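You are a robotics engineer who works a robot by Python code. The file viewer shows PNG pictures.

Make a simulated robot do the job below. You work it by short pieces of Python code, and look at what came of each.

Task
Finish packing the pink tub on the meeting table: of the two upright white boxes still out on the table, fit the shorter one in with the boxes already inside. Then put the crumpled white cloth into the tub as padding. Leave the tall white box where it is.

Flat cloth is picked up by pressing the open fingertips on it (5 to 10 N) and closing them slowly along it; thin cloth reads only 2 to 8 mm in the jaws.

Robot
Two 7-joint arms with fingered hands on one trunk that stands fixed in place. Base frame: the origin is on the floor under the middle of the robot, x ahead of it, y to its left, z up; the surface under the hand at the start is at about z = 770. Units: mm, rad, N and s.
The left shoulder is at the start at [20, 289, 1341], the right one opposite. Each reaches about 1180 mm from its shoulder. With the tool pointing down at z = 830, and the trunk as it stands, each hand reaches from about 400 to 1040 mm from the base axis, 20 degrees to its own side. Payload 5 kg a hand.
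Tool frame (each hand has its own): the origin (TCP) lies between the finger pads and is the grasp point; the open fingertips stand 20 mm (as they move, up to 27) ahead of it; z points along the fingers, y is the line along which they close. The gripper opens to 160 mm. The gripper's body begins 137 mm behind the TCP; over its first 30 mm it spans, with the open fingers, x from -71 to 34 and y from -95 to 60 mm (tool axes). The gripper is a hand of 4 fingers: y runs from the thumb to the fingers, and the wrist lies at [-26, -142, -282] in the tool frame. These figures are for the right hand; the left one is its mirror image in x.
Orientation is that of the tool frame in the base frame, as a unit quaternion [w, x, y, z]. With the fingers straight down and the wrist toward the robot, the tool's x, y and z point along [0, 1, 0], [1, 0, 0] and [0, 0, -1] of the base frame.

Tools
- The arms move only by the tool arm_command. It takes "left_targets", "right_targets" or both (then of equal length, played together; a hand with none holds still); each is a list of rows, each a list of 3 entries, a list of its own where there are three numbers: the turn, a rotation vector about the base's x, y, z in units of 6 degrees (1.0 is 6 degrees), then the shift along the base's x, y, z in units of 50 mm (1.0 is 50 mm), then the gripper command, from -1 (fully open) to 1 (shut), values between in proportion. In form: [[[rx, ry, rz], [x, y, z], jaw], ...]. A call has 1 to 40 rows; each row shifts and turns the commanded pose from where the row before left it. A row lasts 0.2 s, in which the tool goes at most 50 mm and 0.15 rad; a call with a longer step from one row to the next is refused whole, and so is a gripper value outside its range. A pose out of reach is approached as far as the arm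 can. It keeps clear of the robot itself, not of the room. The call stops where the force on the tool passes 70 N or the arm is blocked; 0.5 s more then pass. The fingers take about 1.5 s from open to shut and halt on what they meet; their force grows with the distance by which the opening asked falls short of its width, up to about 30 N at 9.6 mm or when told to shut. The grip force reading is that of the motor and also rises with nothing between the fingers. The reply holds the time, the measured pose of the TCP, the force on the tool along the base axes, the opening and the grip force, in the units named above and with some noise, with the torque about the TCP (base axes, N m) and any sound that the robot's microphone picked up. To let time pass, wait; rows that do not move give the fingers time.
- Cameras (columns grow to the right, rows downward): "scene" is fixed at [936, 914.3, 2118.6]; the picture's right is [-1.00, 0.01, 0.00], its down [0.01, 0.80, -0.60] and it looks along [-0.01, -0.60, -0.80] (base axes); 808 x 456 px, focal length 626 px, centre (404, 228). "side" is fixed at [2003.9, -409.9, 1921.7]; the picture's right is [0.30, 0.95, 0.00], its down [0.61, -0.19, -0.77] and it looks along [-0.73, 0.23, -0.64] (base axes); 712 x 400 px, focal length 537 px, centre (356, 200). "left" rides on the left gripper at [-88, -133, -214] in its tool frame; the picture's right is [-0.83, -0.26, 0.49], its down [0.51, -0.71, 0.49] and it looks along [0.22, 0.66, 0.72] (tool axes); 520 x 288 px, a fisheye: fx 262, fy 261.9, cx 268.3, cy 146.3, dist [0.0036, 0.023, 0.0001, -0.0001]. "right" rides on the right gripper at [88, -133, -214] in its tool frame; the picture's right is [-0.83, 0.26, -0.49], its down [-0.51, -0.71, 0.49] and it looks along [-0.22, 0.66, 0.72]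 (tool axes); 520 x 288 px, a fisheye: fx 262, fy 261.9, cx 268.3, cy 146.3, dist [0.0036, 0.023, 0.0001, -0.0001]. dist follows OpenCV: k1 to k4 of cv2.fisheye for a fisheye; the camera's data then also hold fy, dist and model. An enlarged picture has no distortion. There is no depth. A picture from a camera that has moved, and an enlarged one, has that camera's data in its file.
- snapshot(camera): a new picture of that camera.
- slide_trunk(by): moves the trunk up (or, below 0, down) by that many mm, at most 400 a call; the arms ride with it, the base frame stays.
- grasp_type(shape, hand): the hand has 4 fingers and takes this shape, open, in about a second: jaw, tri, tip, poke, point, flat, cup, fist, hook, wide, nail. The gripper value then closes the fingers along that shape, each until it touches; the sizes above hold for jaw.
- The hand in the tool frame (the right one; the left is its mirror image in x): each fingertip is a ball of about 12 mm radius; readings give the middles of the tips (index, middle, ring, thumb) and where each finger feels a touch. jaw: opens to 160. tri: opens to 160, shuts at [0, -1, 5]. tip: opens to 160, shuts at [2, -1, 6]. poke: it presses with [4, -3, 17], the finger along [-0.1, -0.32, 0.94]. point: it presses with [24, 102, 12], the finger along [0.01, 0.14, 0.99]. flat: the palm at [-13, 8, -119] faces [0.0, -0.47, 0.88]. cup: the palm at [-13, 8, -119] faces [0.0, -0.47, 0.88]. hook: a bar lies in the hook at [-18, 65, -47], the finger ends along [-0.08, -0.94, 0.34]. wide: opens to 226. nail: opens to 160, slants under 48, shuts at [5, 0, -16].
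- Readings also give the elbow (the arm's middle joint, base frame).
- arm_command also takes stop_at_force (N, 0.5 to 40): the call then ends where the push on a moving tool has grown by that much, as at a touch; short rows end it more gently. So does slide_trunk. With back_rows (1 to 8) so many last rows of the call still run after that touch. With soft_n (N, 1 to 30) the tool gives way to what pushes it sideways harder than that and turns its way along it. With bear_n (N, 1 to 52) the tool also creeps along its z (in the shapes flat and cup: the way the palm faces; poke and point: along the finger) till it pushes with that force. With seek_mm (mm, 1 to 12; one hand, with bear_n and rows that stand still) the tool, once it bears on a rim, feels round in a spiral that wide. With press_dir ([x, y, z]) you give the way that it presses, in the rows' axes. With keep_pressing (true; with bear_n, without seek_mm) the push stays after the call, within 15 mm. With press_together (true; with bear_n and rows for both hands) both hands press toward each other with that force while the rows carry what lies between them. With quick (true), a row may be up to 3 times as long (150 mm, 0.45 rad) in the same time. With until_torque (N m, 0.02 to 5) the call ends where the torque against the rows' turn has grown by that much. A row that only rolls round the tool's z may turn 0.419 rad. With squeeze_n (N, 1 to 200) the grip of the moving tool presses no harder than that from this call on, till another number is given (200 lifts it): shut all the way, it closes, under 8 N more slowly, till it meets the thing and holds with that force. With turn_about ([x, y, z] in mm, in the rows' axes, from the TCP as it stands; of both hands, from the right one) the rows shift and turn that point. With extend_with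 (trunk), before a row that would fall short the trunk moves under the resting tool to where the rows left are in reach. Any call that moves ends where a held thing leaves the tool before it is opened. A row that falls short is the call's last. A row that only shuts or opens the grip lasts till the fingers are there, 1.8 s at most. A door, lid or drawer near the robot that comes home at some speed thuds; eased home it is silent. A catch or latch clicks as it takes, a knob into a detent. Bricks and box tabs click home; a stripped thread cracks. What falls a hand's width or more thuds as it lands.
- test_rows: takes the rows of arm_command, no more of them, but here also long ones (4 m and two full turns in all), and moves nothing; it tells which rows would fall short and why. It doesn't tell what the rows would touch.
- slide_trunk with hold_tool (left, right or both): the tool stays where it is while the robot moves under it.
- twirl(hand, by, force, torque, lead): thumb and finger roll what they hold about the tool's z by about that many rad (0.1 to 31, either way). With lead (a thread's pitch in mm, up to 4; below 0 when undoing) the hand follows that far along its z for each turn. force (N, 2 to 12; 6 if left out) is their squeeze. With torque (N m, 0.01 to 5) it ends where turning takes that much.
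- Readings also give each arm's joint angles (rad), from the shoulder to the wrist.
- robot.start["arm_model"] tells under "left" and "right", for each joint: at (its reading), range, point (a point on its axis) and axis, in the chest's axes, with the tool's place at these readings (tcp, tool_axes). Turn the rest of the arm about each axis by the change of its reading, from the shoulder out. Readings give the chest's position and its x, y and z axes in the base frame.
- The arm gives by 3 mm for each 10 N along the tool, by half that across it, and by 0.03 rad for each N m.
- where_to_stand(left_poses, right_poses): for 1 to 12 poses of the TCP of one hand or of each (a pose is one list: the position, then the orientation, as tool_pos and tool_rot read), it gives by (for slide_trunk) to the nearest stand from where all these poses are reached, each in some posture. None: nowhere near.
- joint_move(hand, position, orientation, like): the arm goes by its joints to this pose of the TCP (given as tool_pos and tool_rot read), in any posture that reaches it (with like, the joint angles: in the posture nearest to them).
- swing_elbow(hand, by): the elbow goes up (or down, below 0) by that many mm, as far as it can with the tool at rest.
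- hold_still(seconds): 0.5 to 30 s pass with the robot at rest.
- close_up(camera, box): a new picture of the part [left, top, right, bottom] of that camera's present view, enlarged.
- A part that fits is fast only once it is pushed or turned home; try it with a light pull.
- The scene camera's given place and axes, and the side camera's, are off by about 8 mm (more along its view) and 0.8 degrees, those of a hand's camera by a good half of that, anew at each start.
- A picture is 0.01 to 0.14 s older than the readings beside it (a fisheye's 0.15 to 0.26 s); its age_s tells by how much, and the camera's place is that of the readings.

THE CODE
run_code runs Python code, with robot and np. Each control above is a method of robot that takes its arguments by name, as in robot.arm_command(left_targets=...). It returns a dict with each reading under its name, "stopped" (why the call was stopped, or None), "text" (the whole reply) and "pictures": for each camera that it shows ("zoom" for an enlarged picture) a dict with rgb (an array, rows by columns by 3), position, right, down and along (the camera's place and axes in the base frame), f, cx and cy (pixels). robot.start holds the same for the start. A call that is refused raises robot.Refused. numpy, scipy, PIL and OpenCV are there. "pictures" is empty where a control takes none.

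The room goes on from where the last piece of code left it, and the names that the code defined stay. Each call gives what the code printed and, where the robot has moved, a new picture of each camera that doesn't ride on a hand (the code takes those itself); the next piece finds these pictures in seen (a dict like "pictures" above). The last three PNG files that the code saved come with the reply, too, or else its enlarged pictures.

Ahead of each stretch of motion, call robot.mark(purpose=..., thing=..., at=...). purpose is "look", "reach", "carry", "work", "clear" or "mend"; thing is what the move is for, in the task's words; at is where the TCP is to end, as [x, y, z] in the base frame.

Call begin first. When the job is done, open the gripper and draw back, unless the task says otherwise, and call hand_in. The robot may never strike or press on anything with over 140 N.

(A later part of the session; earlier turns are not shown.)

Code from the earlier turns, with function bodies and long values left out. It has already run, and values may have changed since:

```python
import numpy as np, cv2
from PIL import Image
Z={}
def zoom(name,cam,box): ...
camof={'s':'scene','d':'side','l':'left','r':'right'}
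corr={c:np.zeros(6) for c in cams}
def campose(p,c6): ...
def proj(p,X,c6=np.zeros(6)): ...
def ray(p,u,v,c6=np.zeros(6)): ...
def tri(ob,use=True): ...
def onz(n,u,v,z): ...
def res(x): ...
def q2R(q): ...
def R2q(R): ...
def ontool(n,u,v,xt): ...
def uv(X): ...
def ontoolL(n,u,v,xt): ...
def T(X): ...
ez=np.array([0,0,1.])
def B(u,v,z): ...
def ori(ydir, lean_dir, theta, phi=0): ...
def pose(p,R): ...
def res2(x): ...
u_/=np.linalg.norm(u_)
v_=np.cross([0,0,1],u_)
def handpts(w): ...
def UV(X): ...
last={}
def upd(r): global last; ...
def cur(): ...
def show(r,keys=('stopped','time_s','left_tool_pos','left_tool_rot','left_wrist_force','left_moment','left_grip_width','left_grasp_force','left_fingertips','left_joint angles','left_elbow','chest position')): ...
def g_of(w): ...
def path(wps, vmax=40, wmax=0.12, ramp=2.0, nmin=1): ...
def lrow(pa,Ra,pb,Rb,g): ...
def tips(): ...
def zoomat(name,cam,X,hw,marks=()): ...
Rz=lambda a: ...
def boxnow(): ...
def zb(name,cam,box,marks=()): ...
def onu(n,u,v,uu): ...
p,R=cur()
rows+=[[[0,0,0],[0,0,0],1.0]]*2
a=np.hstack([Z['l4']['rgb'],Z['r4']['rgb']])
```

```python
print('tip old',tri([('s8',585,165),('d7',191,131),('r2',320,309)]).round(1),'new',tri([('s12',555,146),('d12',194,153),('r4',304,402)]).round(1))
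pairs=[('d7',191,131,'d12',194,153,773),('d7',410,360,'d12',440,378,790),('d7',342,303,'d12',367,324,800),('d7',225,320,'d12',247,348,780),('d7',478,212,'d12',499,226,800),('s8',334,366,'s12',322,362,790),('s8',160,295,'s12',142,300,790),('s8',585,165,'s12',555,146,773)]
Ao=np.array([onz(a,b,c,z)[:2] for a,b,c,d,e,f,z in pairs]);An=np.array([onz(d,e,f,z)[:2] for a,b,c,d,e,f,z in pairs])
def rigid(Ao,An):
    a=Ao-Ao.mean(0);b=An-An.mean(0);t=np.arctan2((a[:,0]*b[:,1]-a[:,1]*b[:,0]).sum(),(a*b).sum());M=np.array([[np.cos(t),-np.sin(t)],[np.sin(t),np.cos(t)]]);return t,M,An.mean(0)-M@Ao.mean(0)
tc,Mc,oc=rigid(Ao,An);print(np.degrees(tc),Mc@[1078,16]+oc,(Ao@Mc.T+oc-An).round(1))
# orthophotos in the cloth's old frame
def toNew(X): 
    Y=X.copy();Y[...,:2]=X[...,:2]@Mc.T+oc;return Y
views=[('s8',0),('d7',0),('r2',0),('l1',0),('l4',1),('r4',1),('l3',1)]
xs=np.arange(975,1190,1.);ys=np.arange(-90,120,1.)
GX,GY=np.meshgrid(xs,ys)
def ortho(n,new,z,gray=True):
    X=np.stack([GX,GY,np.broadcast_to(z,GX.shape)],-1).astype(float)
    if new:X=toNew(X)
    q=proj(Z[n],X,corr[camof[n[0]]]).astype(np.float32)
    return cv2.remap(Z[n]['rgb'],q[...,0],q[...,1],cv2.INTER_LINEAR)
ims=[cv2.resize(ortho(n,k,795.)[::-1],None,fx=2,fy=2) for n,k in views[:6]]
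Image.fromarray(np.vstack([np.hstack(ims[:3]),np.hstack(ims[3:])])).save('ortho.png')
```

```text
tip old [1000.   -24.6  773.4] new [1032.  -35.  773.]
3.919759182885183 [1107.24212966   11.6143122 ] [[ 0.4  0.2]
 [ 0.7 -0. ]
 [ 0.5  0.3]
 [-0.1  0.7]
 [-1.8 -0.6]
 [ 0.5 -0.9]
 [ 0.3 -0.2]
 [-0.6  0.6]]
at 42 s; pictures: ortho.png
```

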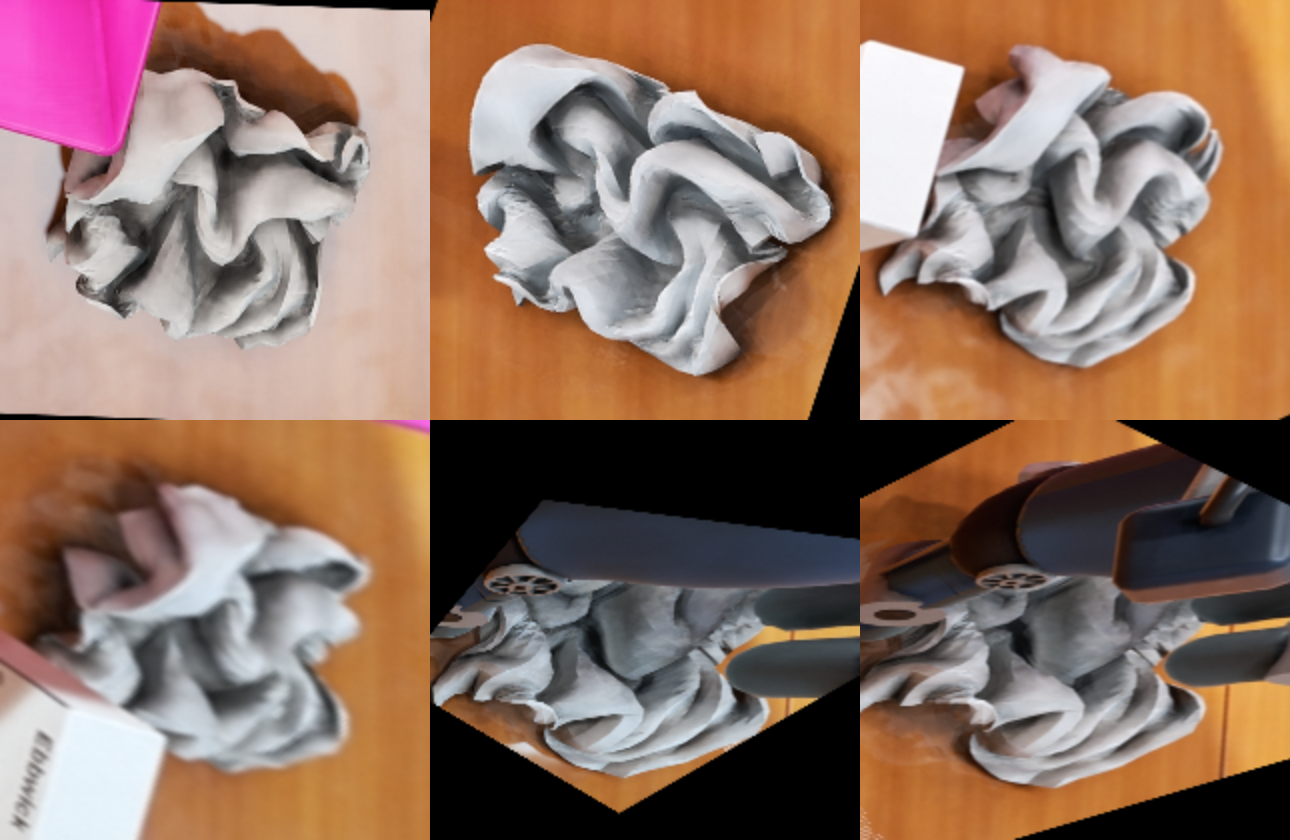

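```python
from scipy.ndimage import gaussian_filter as gf
import matplotlib; matplotlib.use('Agg'); import matplotlib.pyplot as plt
```

```text
Traceback (most recent call last):
  File "code29", line 3, in <module>
    import matplotlib; matplotlib.use('Agg'); import matplotlib.pyplot as plt
    ^^^^^^^^^^^^^^^^^
ModuleNotFoundError: No module named 'matplotlib'
at 42 s; pictures: none, as the robot has not moved
```

```python
from scipy.ndimage import gaussian_filter as gf
zs=np.arange(771,832,1.5)
V=['s8','d7','r2','l1']
vol={n:np.array([ortho(n,0,z) for z in zs]).astype(float) for n in V}
def table(im): # orange wood
    r,g,b=im[...,0],im[...,1],im[...,2];return (r-b>0.42*r)&(g>b)
carve=np.zeros(vol['s8'].shape[:3],bool)
for n in ['d7','r2','l1']: carve|=table(vol[n])
carve|=table(vol['s8'])
G={n:np.log(vol[n][...,1]+10) for n in V}
def ncc(a,b,s=4):
    f=lambda x:gf(x,(0,s,s));ma,mb=f(a),f(b);return (f(a*b)-ma*mb)/np.sqrt((f(a*a)-ma**2+2e-3)*(f(b*b)-mb**2+2e-3))
sc=sum(w*ncc(G[a],G[b]) for a,b,w in [('s8','d7',1),('s8','r2',1),('d7','r2',1),('s8','l1',1),('r2','l1',1),('d7','l1',.5)])/5.5
sc=gf(sc,(0.7,2,2));sc[carve]=-1
H=zs[sc.argmax(0)];conf=sc.max(0);inside=(~carve).sum(0)>3
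hull=np.where(inside,zs[(len(zs)-1-(~carve)[::-1].argmax(0))],771)
def col(Hh,m):
    c=cv2.applyColorMap(np.clip((Hh-771)/55*255,0,255).astype(np.uint8),cv2.COLORMAP_JET)[...,::-1].copy();c[~m]=0
    c=cv2.resize(c[::-1],None,fx=3,fy=3,interpolation=cv2.INTER_NEAREST)
    for x in range(980,1190,20): cv2.line(c,((x-975)*3,0),((x-975)*3,8),(255,255,255));cv2.putText(c,str(x),((x-975)*3-15,22),0,.35,(255,255,255))
    for y in range(-80,120,20): cv2.putText(c,str(y),(0,(119-y)*3+4),0,.35,(255,255,255))
    return c
Hs=cv2.medianBlur(H.astype(np.float32),5)
o=cv2.resize(ortho('s8',0,Hs)[::-1],None,fx=3,fy=3)
Image.fromarray(np.hstack([col(Hs,inside&(conf>0.15)),o])).save('hm.png')
Image.fromarray(np.hstack([col(hull,inside),cv2.resize(ortho('d7',0,Hs)[::-1],None,fx=3,fy=3)])).save('hull.png')
print(conf[inside].mean())
```

```text
0.37984159549657165
at 42 s; pictures: hm.png, hull.png
```

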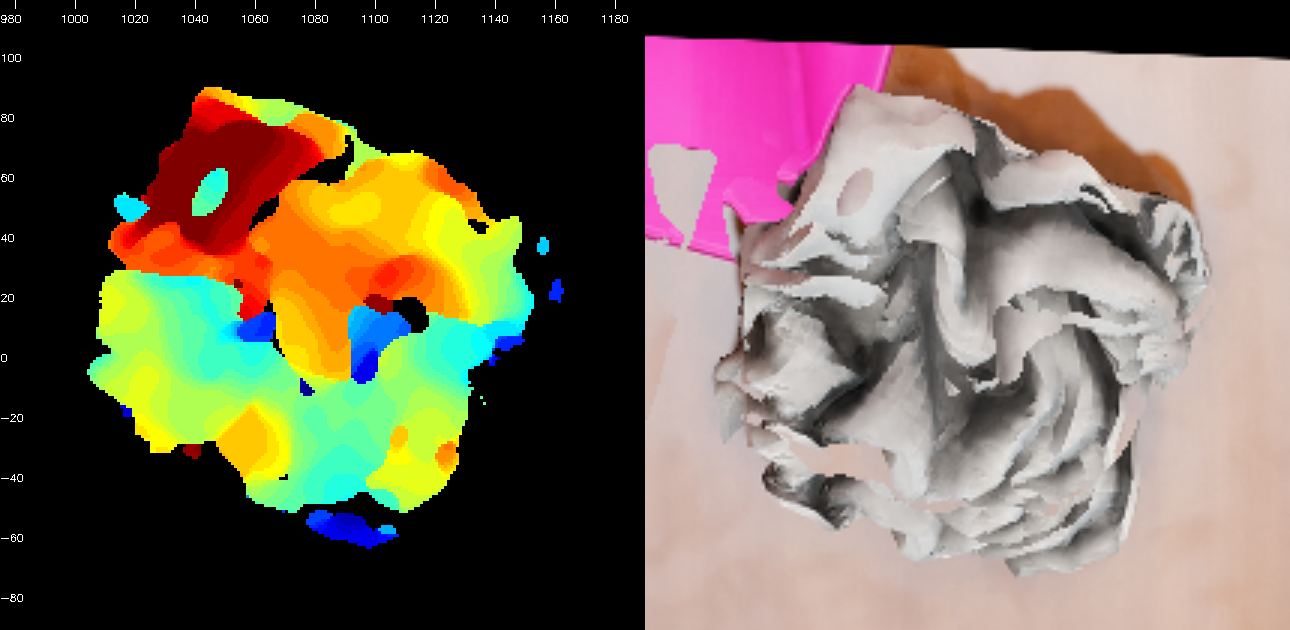

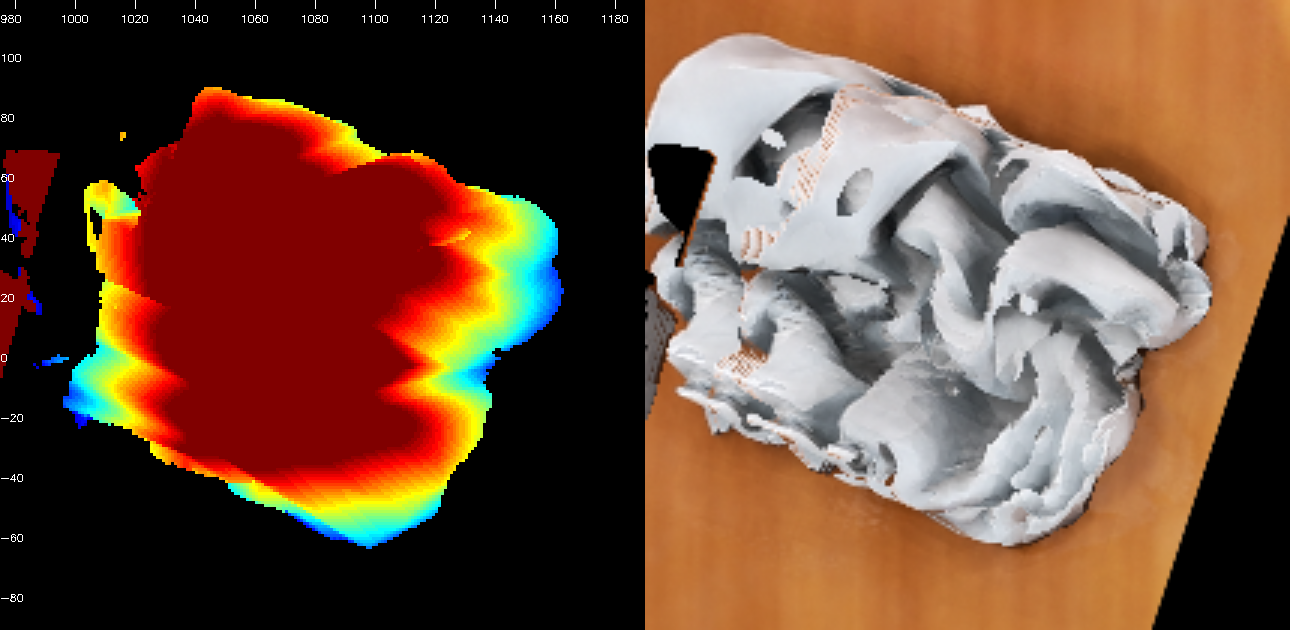

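```python
print(robot.test_rows(left_targets=[[[0,0,0],[0,0,0],1.0]])['text'])
print([t.round(1) for t in tips()])
def toOld(X): return (np.array(X)[:2]-oc)@Mc
for t in tips(): 
    o=toOld(t);i,j=int(round(o[1]-ys[0])),int(round(o[0]-xs[0]));print(o.round(0),t[2].round(0),Hs[i,j])
np.set_printoptions(linewidth=200)
print('    ',np.arange(1010,1160,10))
for y in range(80,-60,-10): print('%4d'%y,' '.join('%4d'%(Hs[int(y-ys[0]),int(x-xs[0])]-771) if inside[int(y-ys[0]),int(x-xs[0])] else '   .' for x in range(1010,1160,10)))
```

```text
every row is in reach
left fingertips at the last pose, as now bent (base frame): [[1123.0, -9.0, 815.0], [1132.0, 19.0, 817.0], [1130.0, 49.0, 821.0], [1025.0, 18.0, 774.0]]
[array([1121.8,   -9.9,  826.4]), array([1130.8,   18.3,  827.2]), array([1128.8,   47.4,  832. ]), array([1022.3,   18.2,  786.6])]
[1091.   -6.] 826.0 808.5
[1102.   21.] 827.0 816.0
[1102.   50.] 832.0 808.5
[994.  28.] 787.0 771.0
     [1010 1020 1030 1040 1050 1060 1070 1080 1090 1100 1110 1120 1130 1140 1150]
  80    .    .    .   51   49   46   28   40    .    .    .    .    .    .    .
  70    .    .   52   58   60   57   52   48   37    .    .    .    .    .    .
  60    .    .   58   60   24   52   52   39   31   37   37   42    .    .    .
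  50   19   19   58   25   54   52   42   37   36   36   37   34   39   37   28
  40   40   49   43   57   52   42   42   42   40   39   36   34   33   31   30
  30   33   43   43   42   43   45   42   42   42   43   45   40   33   30    7
  20   33   31   27   24   24   46   39   40   42   54   40   40   34   30   22
  10   31   31   27   25   19   10   37   39   40   13   12   24   22   19   13
   0   25   31   28   25   24   22   36   37   39    6   28   24   22    7    .
 -10   31   33   31   30   28   27   27   30   25   27   28   28   24    .    .
 -20   22   34   31   30   31   37   30   25   27   27   30   31   30    .    .
 -30    .    .   36   55   37   37   34   27   24   25   33   31   36    .    .
 -40    .    .    .    .   40   33   28   24   22   33   33   33    .    .    .
 -50    .    .    .    .    .    .   25   10    3    0   30   13    .    .    .
at 42 s; pictures: scene, side
```

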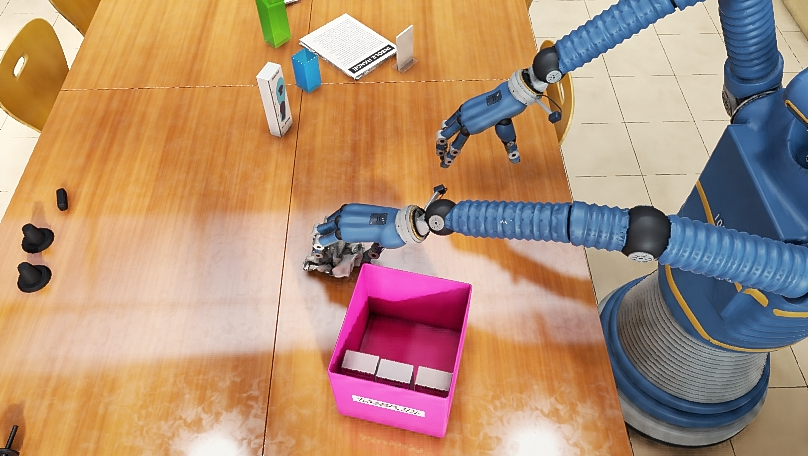

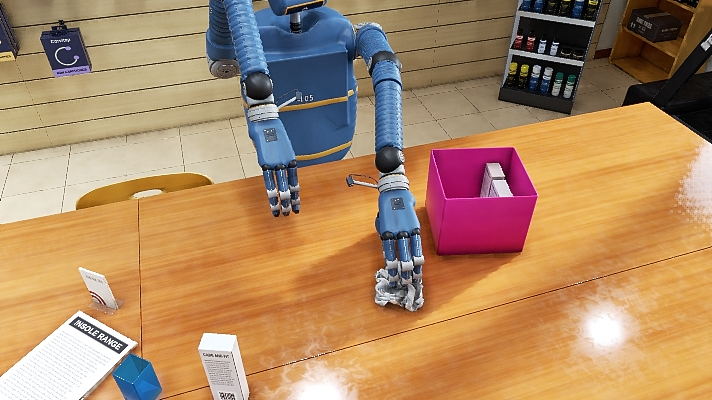

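```python
robot.mark(purpose='mend',thing='crumpled white cloth',at=[925,10,825])
p,R=cur();tm=tips()[1]-p
ax=R[:,0]  # tool x, about +y; a positive turn lowers the fingers and lifts the thumb
rows=[]
for dx,dz,da in [(-4,5,1.0),(-9,2,2.2),(-12,0,2.4),(-13,0,2.0),(-10,0,1.4)]:
    rows.append([[float(x) for x in ax*da/6],[dx/50,0,dz/50],g_of(86)])
print(robot.test_rows(left_targets=rows)['text'])
upd(robot.arm_command(left_targets=rows,turn_about=[float(x) for x in tm]));show(last)
print([t.round(1) for t in tips()])
zb('s13','scene',[290,205,430,290])
zb('d13','side',[335,235,475,315])
zoomat('r5','right',np.array([1060,10,790.]),45)
```

```text
every row is in reach
left fingertips at the last pose, as now bent (base frame): [[1077.0, -9.0, 814.0], [1086.0, 19.0, 815.0], [1084.0, 48.0, 820.0], [973.0, 19.0, 789.0]]
stopped None
time_s 44.0
left_tool_pos [1027.1, 8.0, 818.7]
left_tool_rot [0.095, 0.759, 0.639, 0.08]
left_wrist_force [1.4, 0.4, 2.5]
left_moment [0.04, -0.1, -0.01]
left_grip_width 85.8
left_grasp_force 0.0
left_fingertips [[-9.8, 55.1, 7.1], [19.1, 54.2, 6.1], [48.5, 55.4, 0.0], [0.4, -57.5, 4.4]]
left_joint angles [1.962, -0.145, 0.387, 0.731, -0.757, -0.405, 0.541]
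left_elbow [440.4, 214.2, 1160.1]
chest position [8.9, -1.0, 1020.3]
> left_touch: [-, [27.0, 51.2, 19.8], -, -]
> left joints allow a turn about the tool's z of: [0.349, -0.524]
[array([1079.8,  -11.1,  825.4]), array([1083.6,   17.6,  826.1]), array([1088.3,   46.6,  832.4]), array([973.3,  17.7, 800.3])]
at 44 s; pictures: scene, side, s13.png, d13.png, r5.png
```

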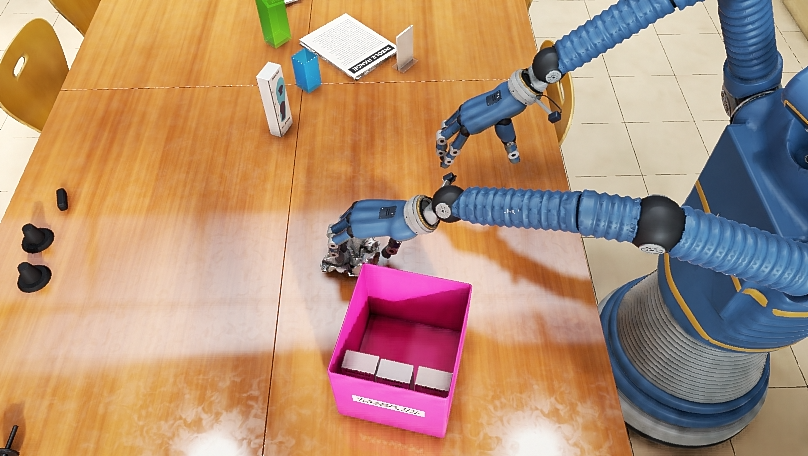

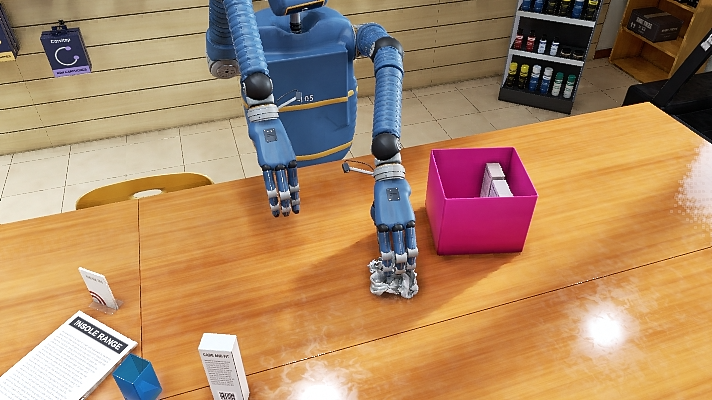

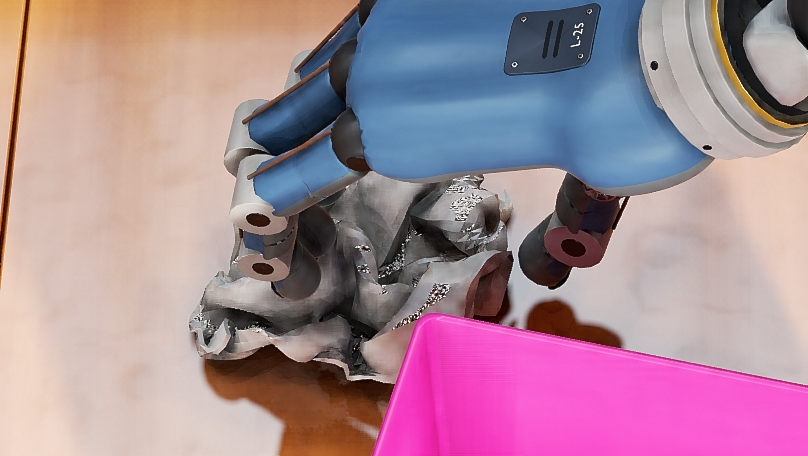

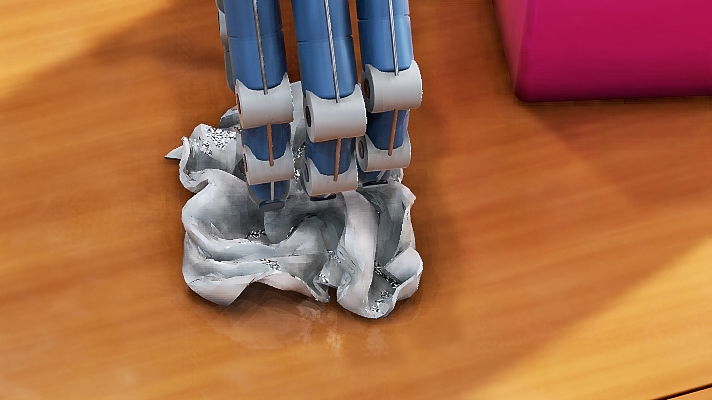

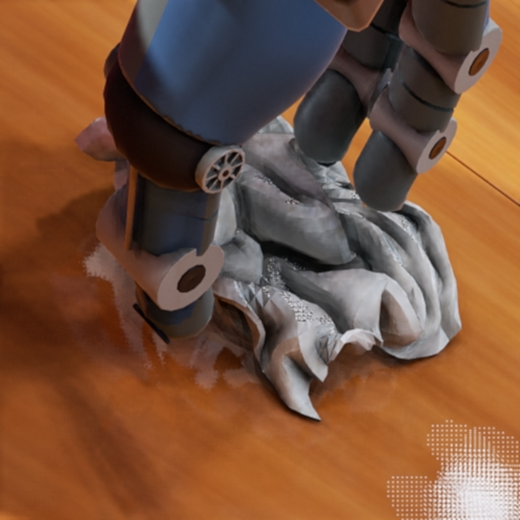

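```python
p,R=cur();tm=tips()[1]-p;ax=R[:,0]
rows=[]
for dx,da in [(-7,.8),(-14,1.6),(-17,2),(-18,2),(-18,2),(-16,1.8),(-11,1.2),(-5,.6)]:
    rows.append([[float(x) for x in ax*da/6],[dx/50,0,-0.1/50],g_of(86)])
upd(robot.arm_command(left_targets=rows,turn_about=[float(x) for x in tm]));show(last)
print([t.round(1) for t in tips()])
zb('s13','scene',[330,195,470,280])
zb('d13','side',[315,200,455,280])
zoomat('r5','right',np.array([960,10,790.]),55)
```

```text
stopped None
time_s 46.2
left_tool_pos [920.3, 9.7, 828.5]
left_tool_rot [0.017, 0.765, 0.644, 0.017]
left_wrist_force [0.8, 0.6, 4.9]
left_moment [0.09, -0.23, 0.02]
left_grip_width 86.3
left_grasp_force 0.0
left_fingertips [[-9.8, 55.1, 7.1], [19.1, 55.1, 5.9], [48.5, 55.4, 0.0], [0.4, -57.5, 4.4]]
left_joint angles [2.159, -0.099, 0.442, 1.044, -0.735, -0.524, 0.576]
left_elbow [406.0, 229.8, 1242.5]
chest position [8.9, -0.6, 1021.2]
> left_touch: [-, [26.3, 53.3, 20.4], -, -]
> left joints allow a turn about the tool's z of: [0.873, -0.873]
[array([973.2,  -9.4, 824. ]), array([978.1,  19.1, 825.3]), array([983.1,  48.1, 831.4]), array([864. ,  19.9, 821.4])]
at 46 s; pictures: scene, side, s13.png, d13.png, r5.png
```

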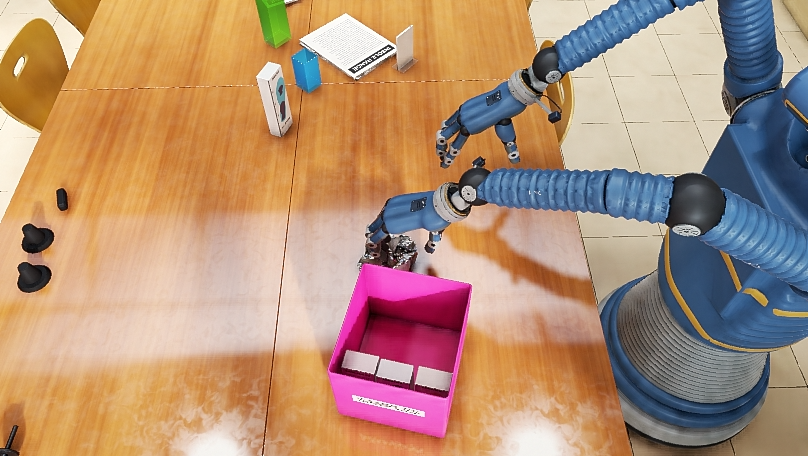

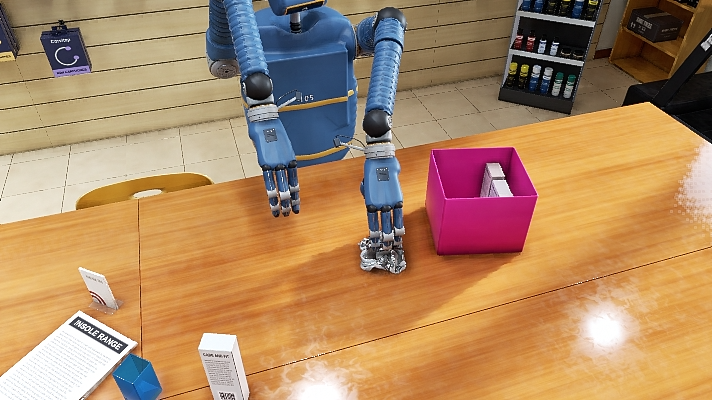

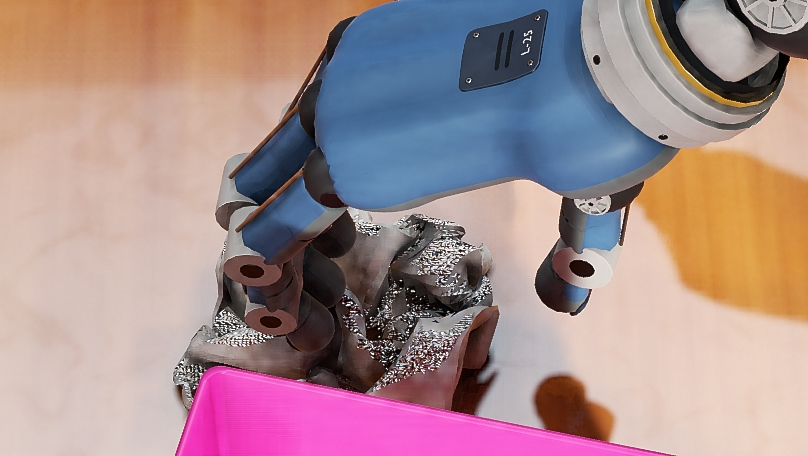

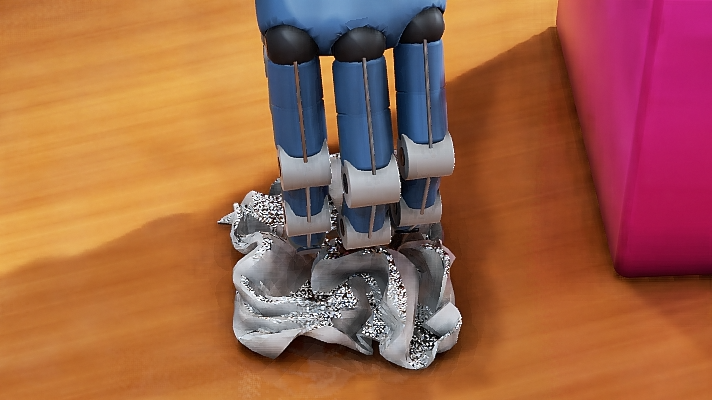

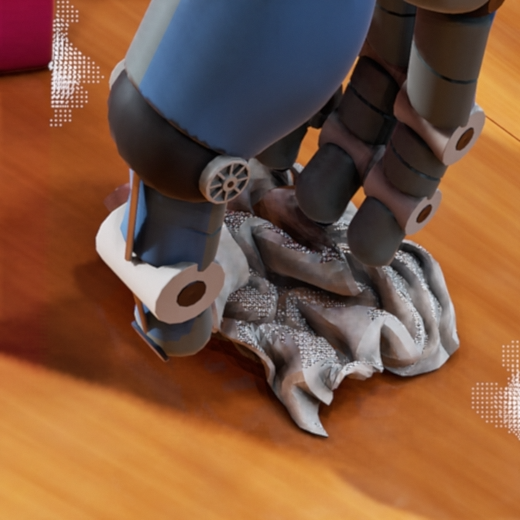

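```python
print('tip',tri([('d13',216,222),('r5',327,436)]).round(1))
pairs=[('d7',191,131,'d13',216,222,773),('d7',410,360,'d13',417,371,790),('d7',225,320,'d13',274,358,780),('d7',478,212,'d13',456,259,800),('d7',182,285,'d13',235,330,795),('s8',160,295,'s13',172,375,790),('s8',560,195,'s13',493,276,805)]
Ao=np.array([onz(a,b,c,z)[:2] for a,b,c,d,e,f,z in pairs]);An=np.array([onz(d,e,f,z)[:2] for a,b,c,d,e,f,z in pairs])
tc,Mc,oc=rigid(Ao,An);cn=Mc@[1080,14]+oc;print(np.degrees(tc),cn,(Ao@Mc.T+oc-An).round(1))
ang=np.radians(-22)+tc;dc=np.array([np.cos(ang),np.sin(ang),0]);lc=np.cross(ez,dc)
pg=np.r_[cn,793]-3*dc-10*lc;Rg=ori(dc,lc,0,0)
print(pg,np.degrees(ang),np.linalg.norm(pg+[0,0,50]+Rg@np.array([26,-142,-282])-[21,287,1023]))
tp=[pg+Rg@np.array(t) for t in [[-11,92,5],[19,92,6],[48,93,0],[0,-93,3.5]]]
# show the planned fingertips on the wad's outline (old frame)
im=cv2.resize(col(hull,inside),None,fx=1,fy=1)
im2=cv2.resize(ortho('s8',0,788.)[::-1],None,fx=3,fy=3);im3=cv2.resize(ortho('d7',0,788.)[::-1],None,fx=3,fy=3)
for t in tp:
    o=toOld(t)
    for I in(im,im2,im3): cv2.circle(I,(int((o[0]-975)*3),int((119-o[1])*3)),36,(0,255,0),1)
Image.fromarray(np.hstack([im,im2])).save('plan.png')
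```

```text
tip [900.  -41.8 773.9]
6.910633962347755 [973.59723429  10.73797861] [[-0.8  3.6]
 [-0.  -1.5]
 [-2.4 -2.8]
 [-1.6 -1.7]
 [ 1.  -1.4]
 [-1.2  5.5]
 [ 4.9 -1.6]]
[968.09741826   1.86374492 793.        ] -15.089366037652246 852.7969693865217
at 46 s; pictures: plan.png
```

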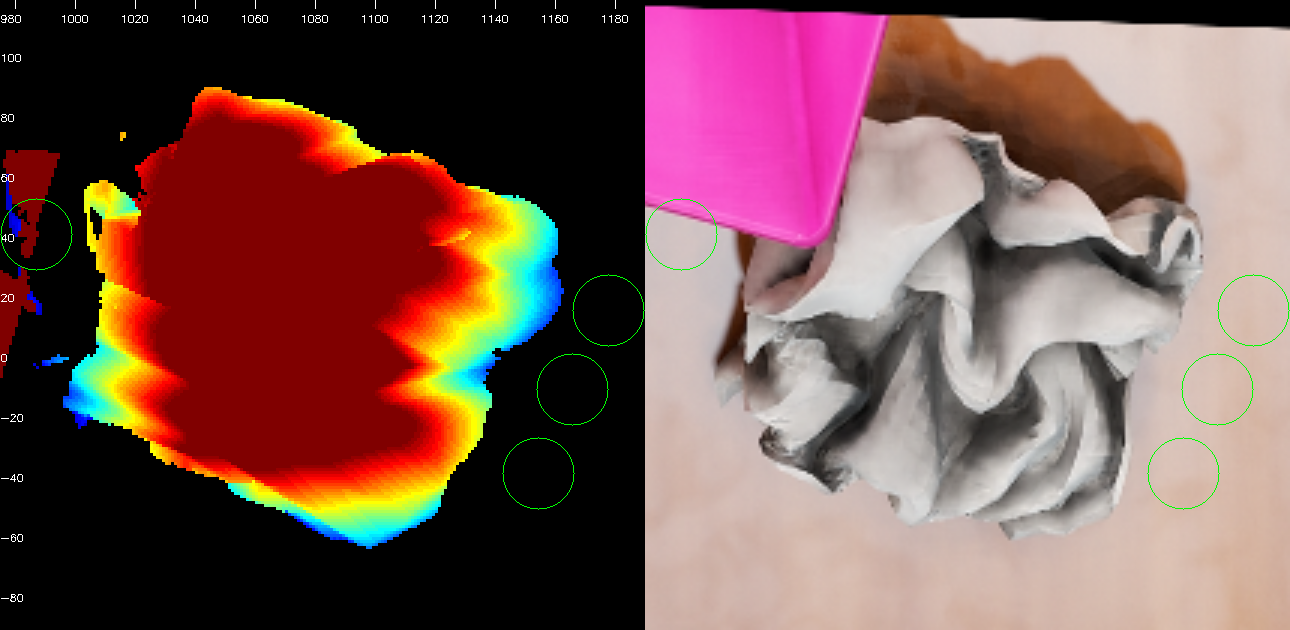

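```python
p,R=cur()
ang=np.radians(-14);dc=np.array([np.cos(ang),np.sin(ang),0]);lc=np.cross(ez,dc)
Rg=ori(dc,lc,0,1.5);pg=np.r_[cn,793]-3*dc-11*lc
robot.mark(purpose='reach',thing='crumpled white cloth',at=[float(x) for x in pg])
pc_=p-[0,0,3]   # commanded pose lies a little under the measured one
rows,pk,rk=path([(pc_,R,86),(pc_+[2,0,14],R,94),(np.r_[(p[:2]+pg[:2])/2,847],Rg,130),(np.r_[pg[:2],843],Rg,160)],vmax=14,ramp=1.5)
print(len(rows),[round(80*(1-x[2])) for x in rows],robot.test_rows(left_targets=rows)['text'])
upd(robot.arm_command(left_targets=rows));show(last)
print([t.round(1) for t in tips()])
dn=[t-[0,0,cur()[0][2]-793] for t in tips()]
zb('s13','scene',[330,195,470,280],dn)
zb('d13','side',[315,200,455,280],dn)
zoomat('l5','left',np.r_[cn,790.],75,dn);zoomat('r5','right',np.r_[cn,790.],55,dn)
Image.fromarray(np.hstack([np.array(Image.open(n+'.png')) for n in('l5','r5')])).save('lr.png')
for n in('s13','d13'): Image.open(n+'.png').save(n+'b.png')
```

```text
7 [88, 96, 114, 128, 142, 156, 160] every row is in reach
left fingertips at the last pose, as now bent (base frame): [[1017.0, -22.0, 838.0], [1024.0, 6.0, 839.0], [1032.0, 34.0, 845.0], [911.0, 15.0, 839.0]]
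stopped None
time_s 48.9
left_tool_pos [967.1, 2.0, 844.7]
left_tool_rot [0.007, 0.787, 0.617, 0.002]
left_wrist_force [-0.1, 0.4, -1.1]
left_moment [0.0, 0.0, 0.02]
left_grip_width 150.1
left_grasp_force 0.0
left_fingertips [[-11.4, 92.2, 5.2], [19.0, 92.4, 5.9], [47.8, 93.7, 1.6], [0.1, -92.9, 2.8]]
left_joint angles [1.965, -0.108, 0.588, 0.625, -0.667, -0.764, 0.267]
left_elbow [440.4, 221.6, 1163.3]
chest position [8.6, -0.5, 1021.8]
> left joints allow a turn about the tool's z of: [0.175, -0.524]
[array([1054. ,  -31.1,  840.8]), array([1061.4,   -1.6,  839.9]), array([1069.5,   26. ,  844.1]), array([876.9,  24.2, 840.6])]
at 50 s; pictures: scene, side, lr.png, s13b.png, d13b.png
```

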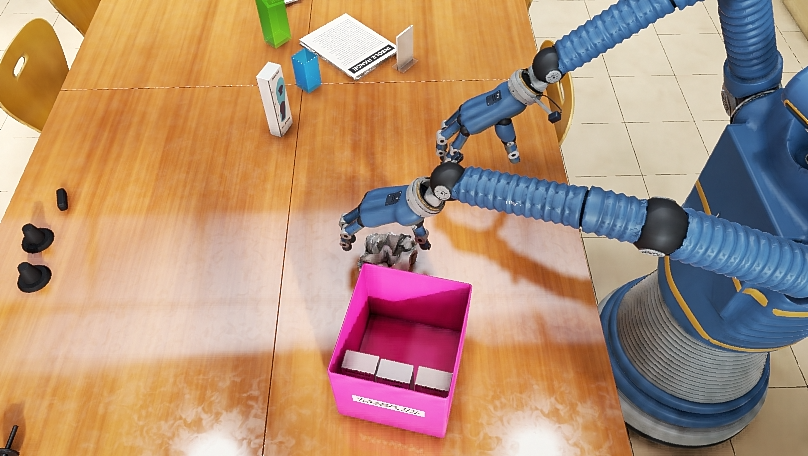

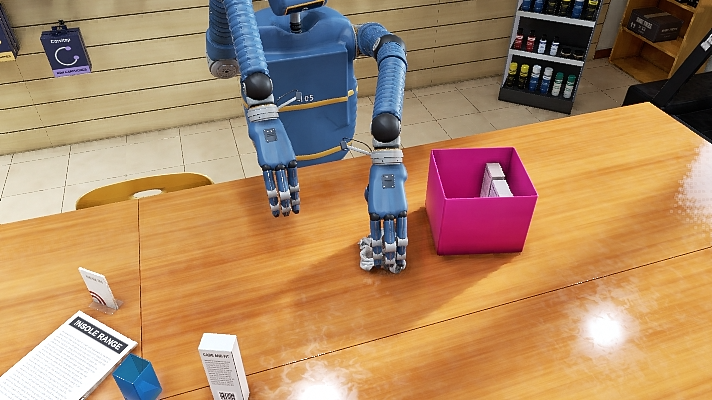

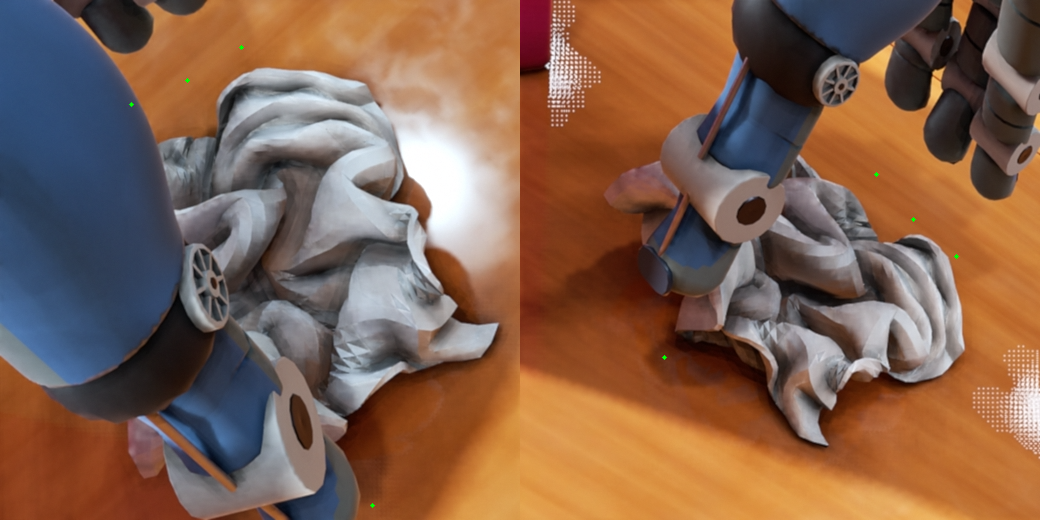

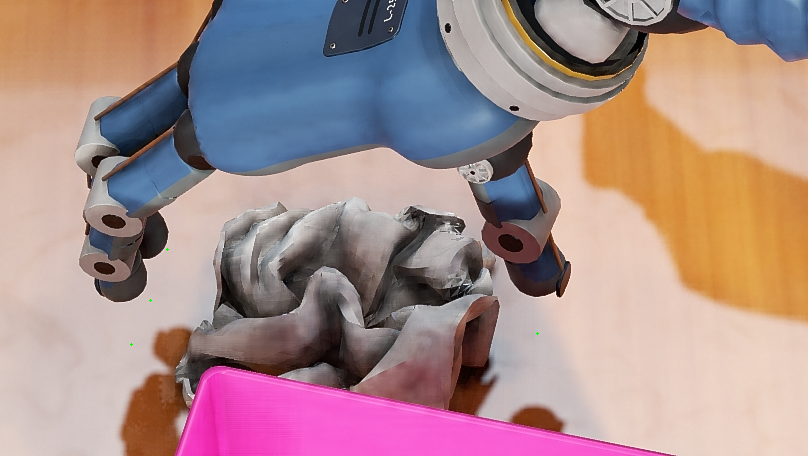

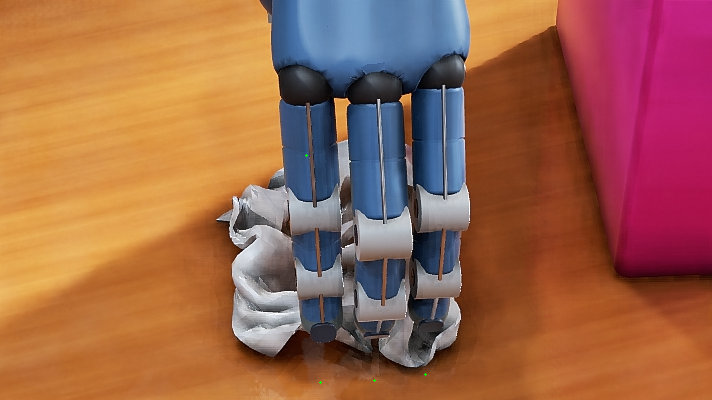

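```python
p,R=cur()
tgt=np.r_[p[:2]-3*dc[:2],792.5]
rows,pk,rk=path([(p,R,160),(tgt,R,160)],vmax=5,ramp=0.5)
upd(robot.arm_command(left_targets=rows,stop_at_force=4));show(last,('stopped','left_tool_pos','left_wrist_force'))
print([t.round(1) for t in tips()])
if cur()[0][2]<797:
    up=0.03 if last['stopped'] else 0
    rows=[[[0,0,0],[0,0,up if i==0 else 0],g_of(w)] for i,w in enumerate((150,140,132,124))]+[[[0,0,0],[0,0,0],1.0]]*2
    upd(robot.arm_command(left_targets=rows,squeeze_n=14));show(last)
    print([t.round(1) for t in tips()])
zb('s13','scene',[330,195,470,280])
zb('d13','side',[315,200,455,280])
zoomat('l5','left',np.r_[cn,790.],85);zoomat('r5','right',np.r_[cn,790.],55)
Image.fromarray(np.hstack([np.array(Image.open(n+'.png')) for n in('l5','r5')])).save('lr.png')
for n in('s13','d13'): Image.open(n+'.png').save(n+'b.png')
```

```text
stopped None
left_tool_pos [963.1, 2.3, 792.1]
left_wrist_force [0.4, 0.0, -0.6]
> left joints allow a turn about the tool's z of: [0.349, -0.698]
[array([1050. ,  -30.8,  788.2]), array([1057.4,   -1.3,  787.3]), array([1065.5,   26.3,  791.5]), array([872.9,  24.5, 788. ])]
stopped None
time_s 57.4
left_tool_pos [963.0, 2.2, 792.1]
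left_tool_rot [0.007, 0.787, 0.617, 0.002]
left_wrist_force [-0.2, -0.1, 0.0]
left_moment [0.02, -0.05, 0.01]
left_grip_width 127.6
left_grasp_force 13.5
left_fingertips [[-10.1, 73.1, 7.2], [19.5, 77.8, 6.8], [47.5, 76.3, 0.5], [0.6, -70.1, 5.6]]
left_joint angles [1.941, -0.105, 0.543, 0.702, -0.677, -0.667, 0.312]
left_elbow [445.7, 227.0, 1155.4]
chest position [8.6, -0.5, 1021.8]
> left_mean force: [0.11, 0.07, -0.18]
> left_touch: [[-9.9, 64.4, -6.1], [20.1, 65.9, 6.7], [47.1, 65.6, 5.2], [0.7, -59.4, -5.3]]
> left joints allow a turn about the tool's z of: [0.349, -0.698]
[array([1031.7,  -25.1,  785.9]), array([1043.3,    2.5,  786.2]), array([1048.4,   30.1,  792.4]), array([895.1,  19.5, 785.6])]
at 57 s; pictures: scene, side, lr.png, s13b.png, d13b.png
```

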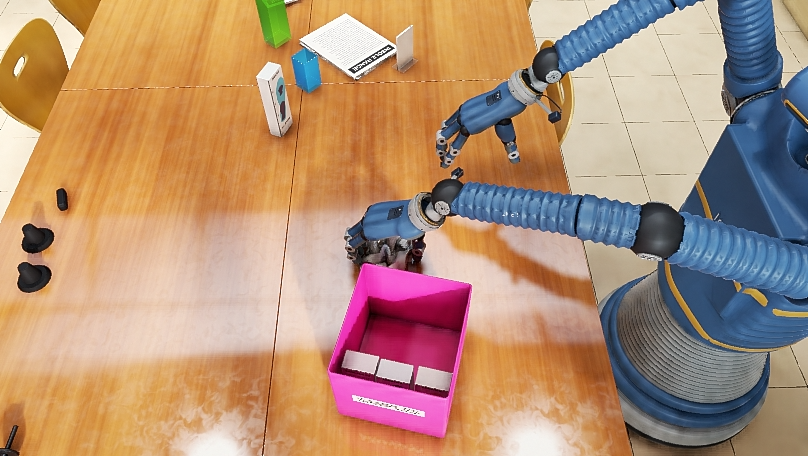

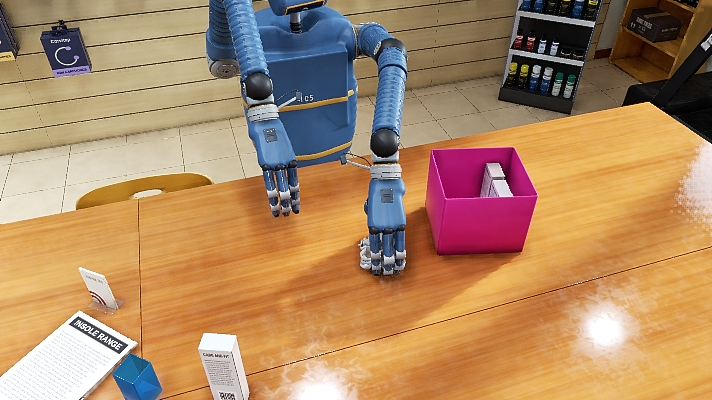

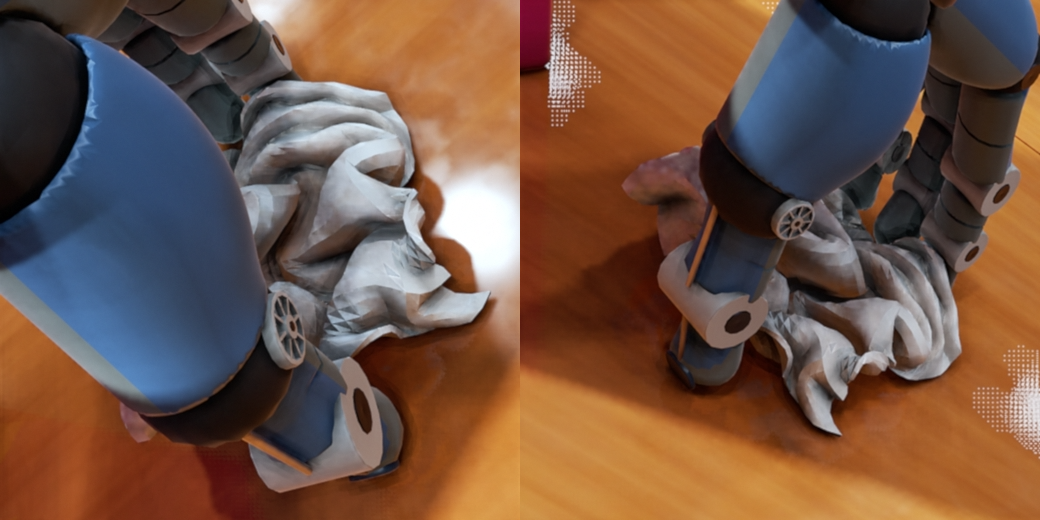

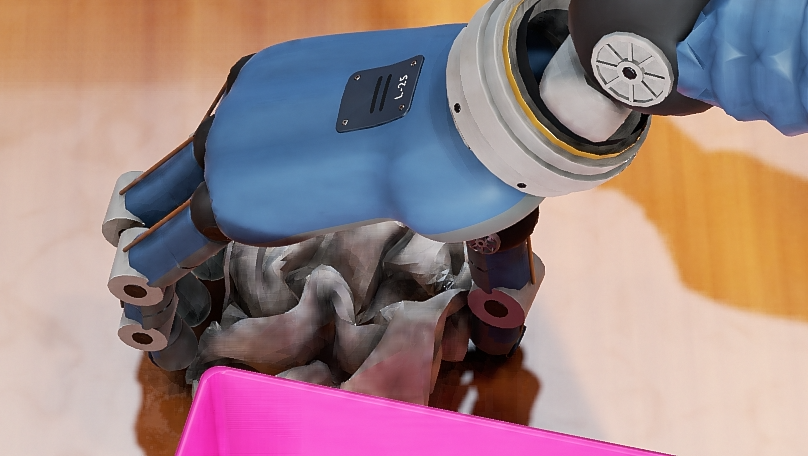

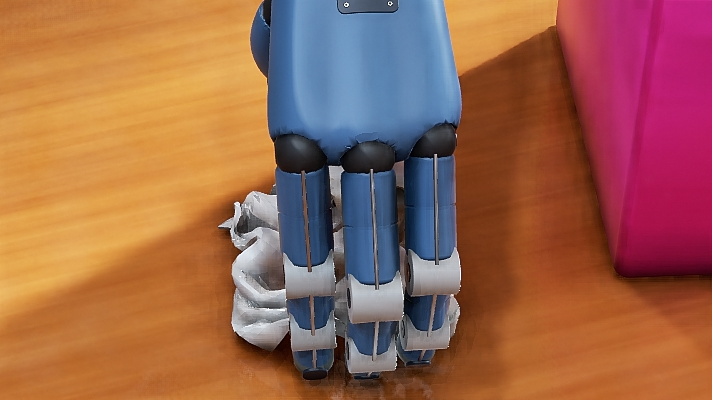

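```python
p,R=cur();print(UV(p))
Rt=ori(u_,v_,0,1.0)
ph=B(108,86,1025)
robot.mark(purpose='carry',thing='crumpled white cloth',at=[float(x) for x in B(108,86,810)])
wps=[(p,R,0),(p+[-8,0,45],R,0),(B(175,-170,940),R,0),(B(140,-125,1035),Rt,0),(B(118,-20,1055),Rt,0),(ph,Rt,0)]
rows,pk,rk=path(wps,vmax=36,ramp=3)
for i in range(len(pk)):
    w=pk[i]+rk[i].as_matrix()@np.array([26,-142,-282]);print(i,UV(pk[i]).round(0),np.linalg.norm(w-[21,287,1023]).round(0))
t=robot.test_rows(left_targets=rows+[[[0,0,0],[0,0,-4.4],1]])['text'];print(t)
if t.startswith('every row'):
    upd(robot.arm_command(left_targets=rows));show(last)
    print(UV(cur()[0]))
    zb('s14','scene',[320,190,580,380])
    zb('d14','side',[380,50,600,230])
    zoomat('l5','left',cur()[0],85)
```

```text
[[ 225.14763919 -177.33196164  792.1       ]]
0 [[ 225. -177.  792.]] 839.0
1 [[ 224. -178.  798.]] 838.0
2 [[ 222. -178.  815.]] 837.0
3 [[ 216. -180.  844.]] 834.0
4 [[ 203. -179.  877.]] 827.0
5 [[ 188. -176.  909.]] 818.0
6 [[ 175. -170.  940.]] 811.0
7 [[ 164. -162.  973.]] 809.0
8 [[ 152. -150. 1004.]] 808.0
9 [[ 142. -131. 1031.]] 808.0
10 [[ 134.  -99. 1044.]] 807.0
11 [[ 127.  -66. 1051.]] 807.0
12 [[ 120.  -31. 1055.]] 808.0
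13 [[ 114.    3. 1053.]] 809.0
14 [[ 111.   38. 1046.]] 811.0
15 [[ 109.   65. 1035.]] 813.0
16 [[ 108.   81. 1028.]] 814.0
17 [[ 108.   86. 1025.]] 815.0
every row is in reach
left fingertips at the last pose, as now bent (base frame): [[986.0, 258.0, 800.0], [998.0, 284.0, 800.0], [1004.0, 313.0, 806.0], [851.0, 306.0, 798.0]]
stopped None
time_s 62.4
left_tool_pos [917.3, 285.8, 1026.6]
left_tool_rot [0.008, 0.795, 0.607, 0.006]
left_wrist_force [-0.5, -0.2, -0.6]
left_moment [-0.03, -0.02, 0.01]
left_grip_width 75.1
left_grasp_force 14.5
left_fingertips [[-10.6, 49.7, 6.6], [18.6, 52.7, 7.6], [47.6, 51.6, 1.1], [-0.5, -49.3, 3.7]]
left_joint angles [2.272, 0.34, 0.644, 0.876, -0.651, -0.92, -0.054]
left_elbow [365.9, 418.1, 1279.3]
chest position [8.6, 0.8, 1021.8]
> left_touch: [[-9.1, 40.5, 4.7], [19.0, 42.5, 5.6], [45.9, 41.0, 4.2], [1.4, -38.3, 4.6]]
> left joints allow a turn about the tool's z of: [0.349, -1.222]
[[ 107.362835     84.66840077 1026.6       ]]
at 62 s; pictures: scene, side, s14.png, d14.png, l5.png
```

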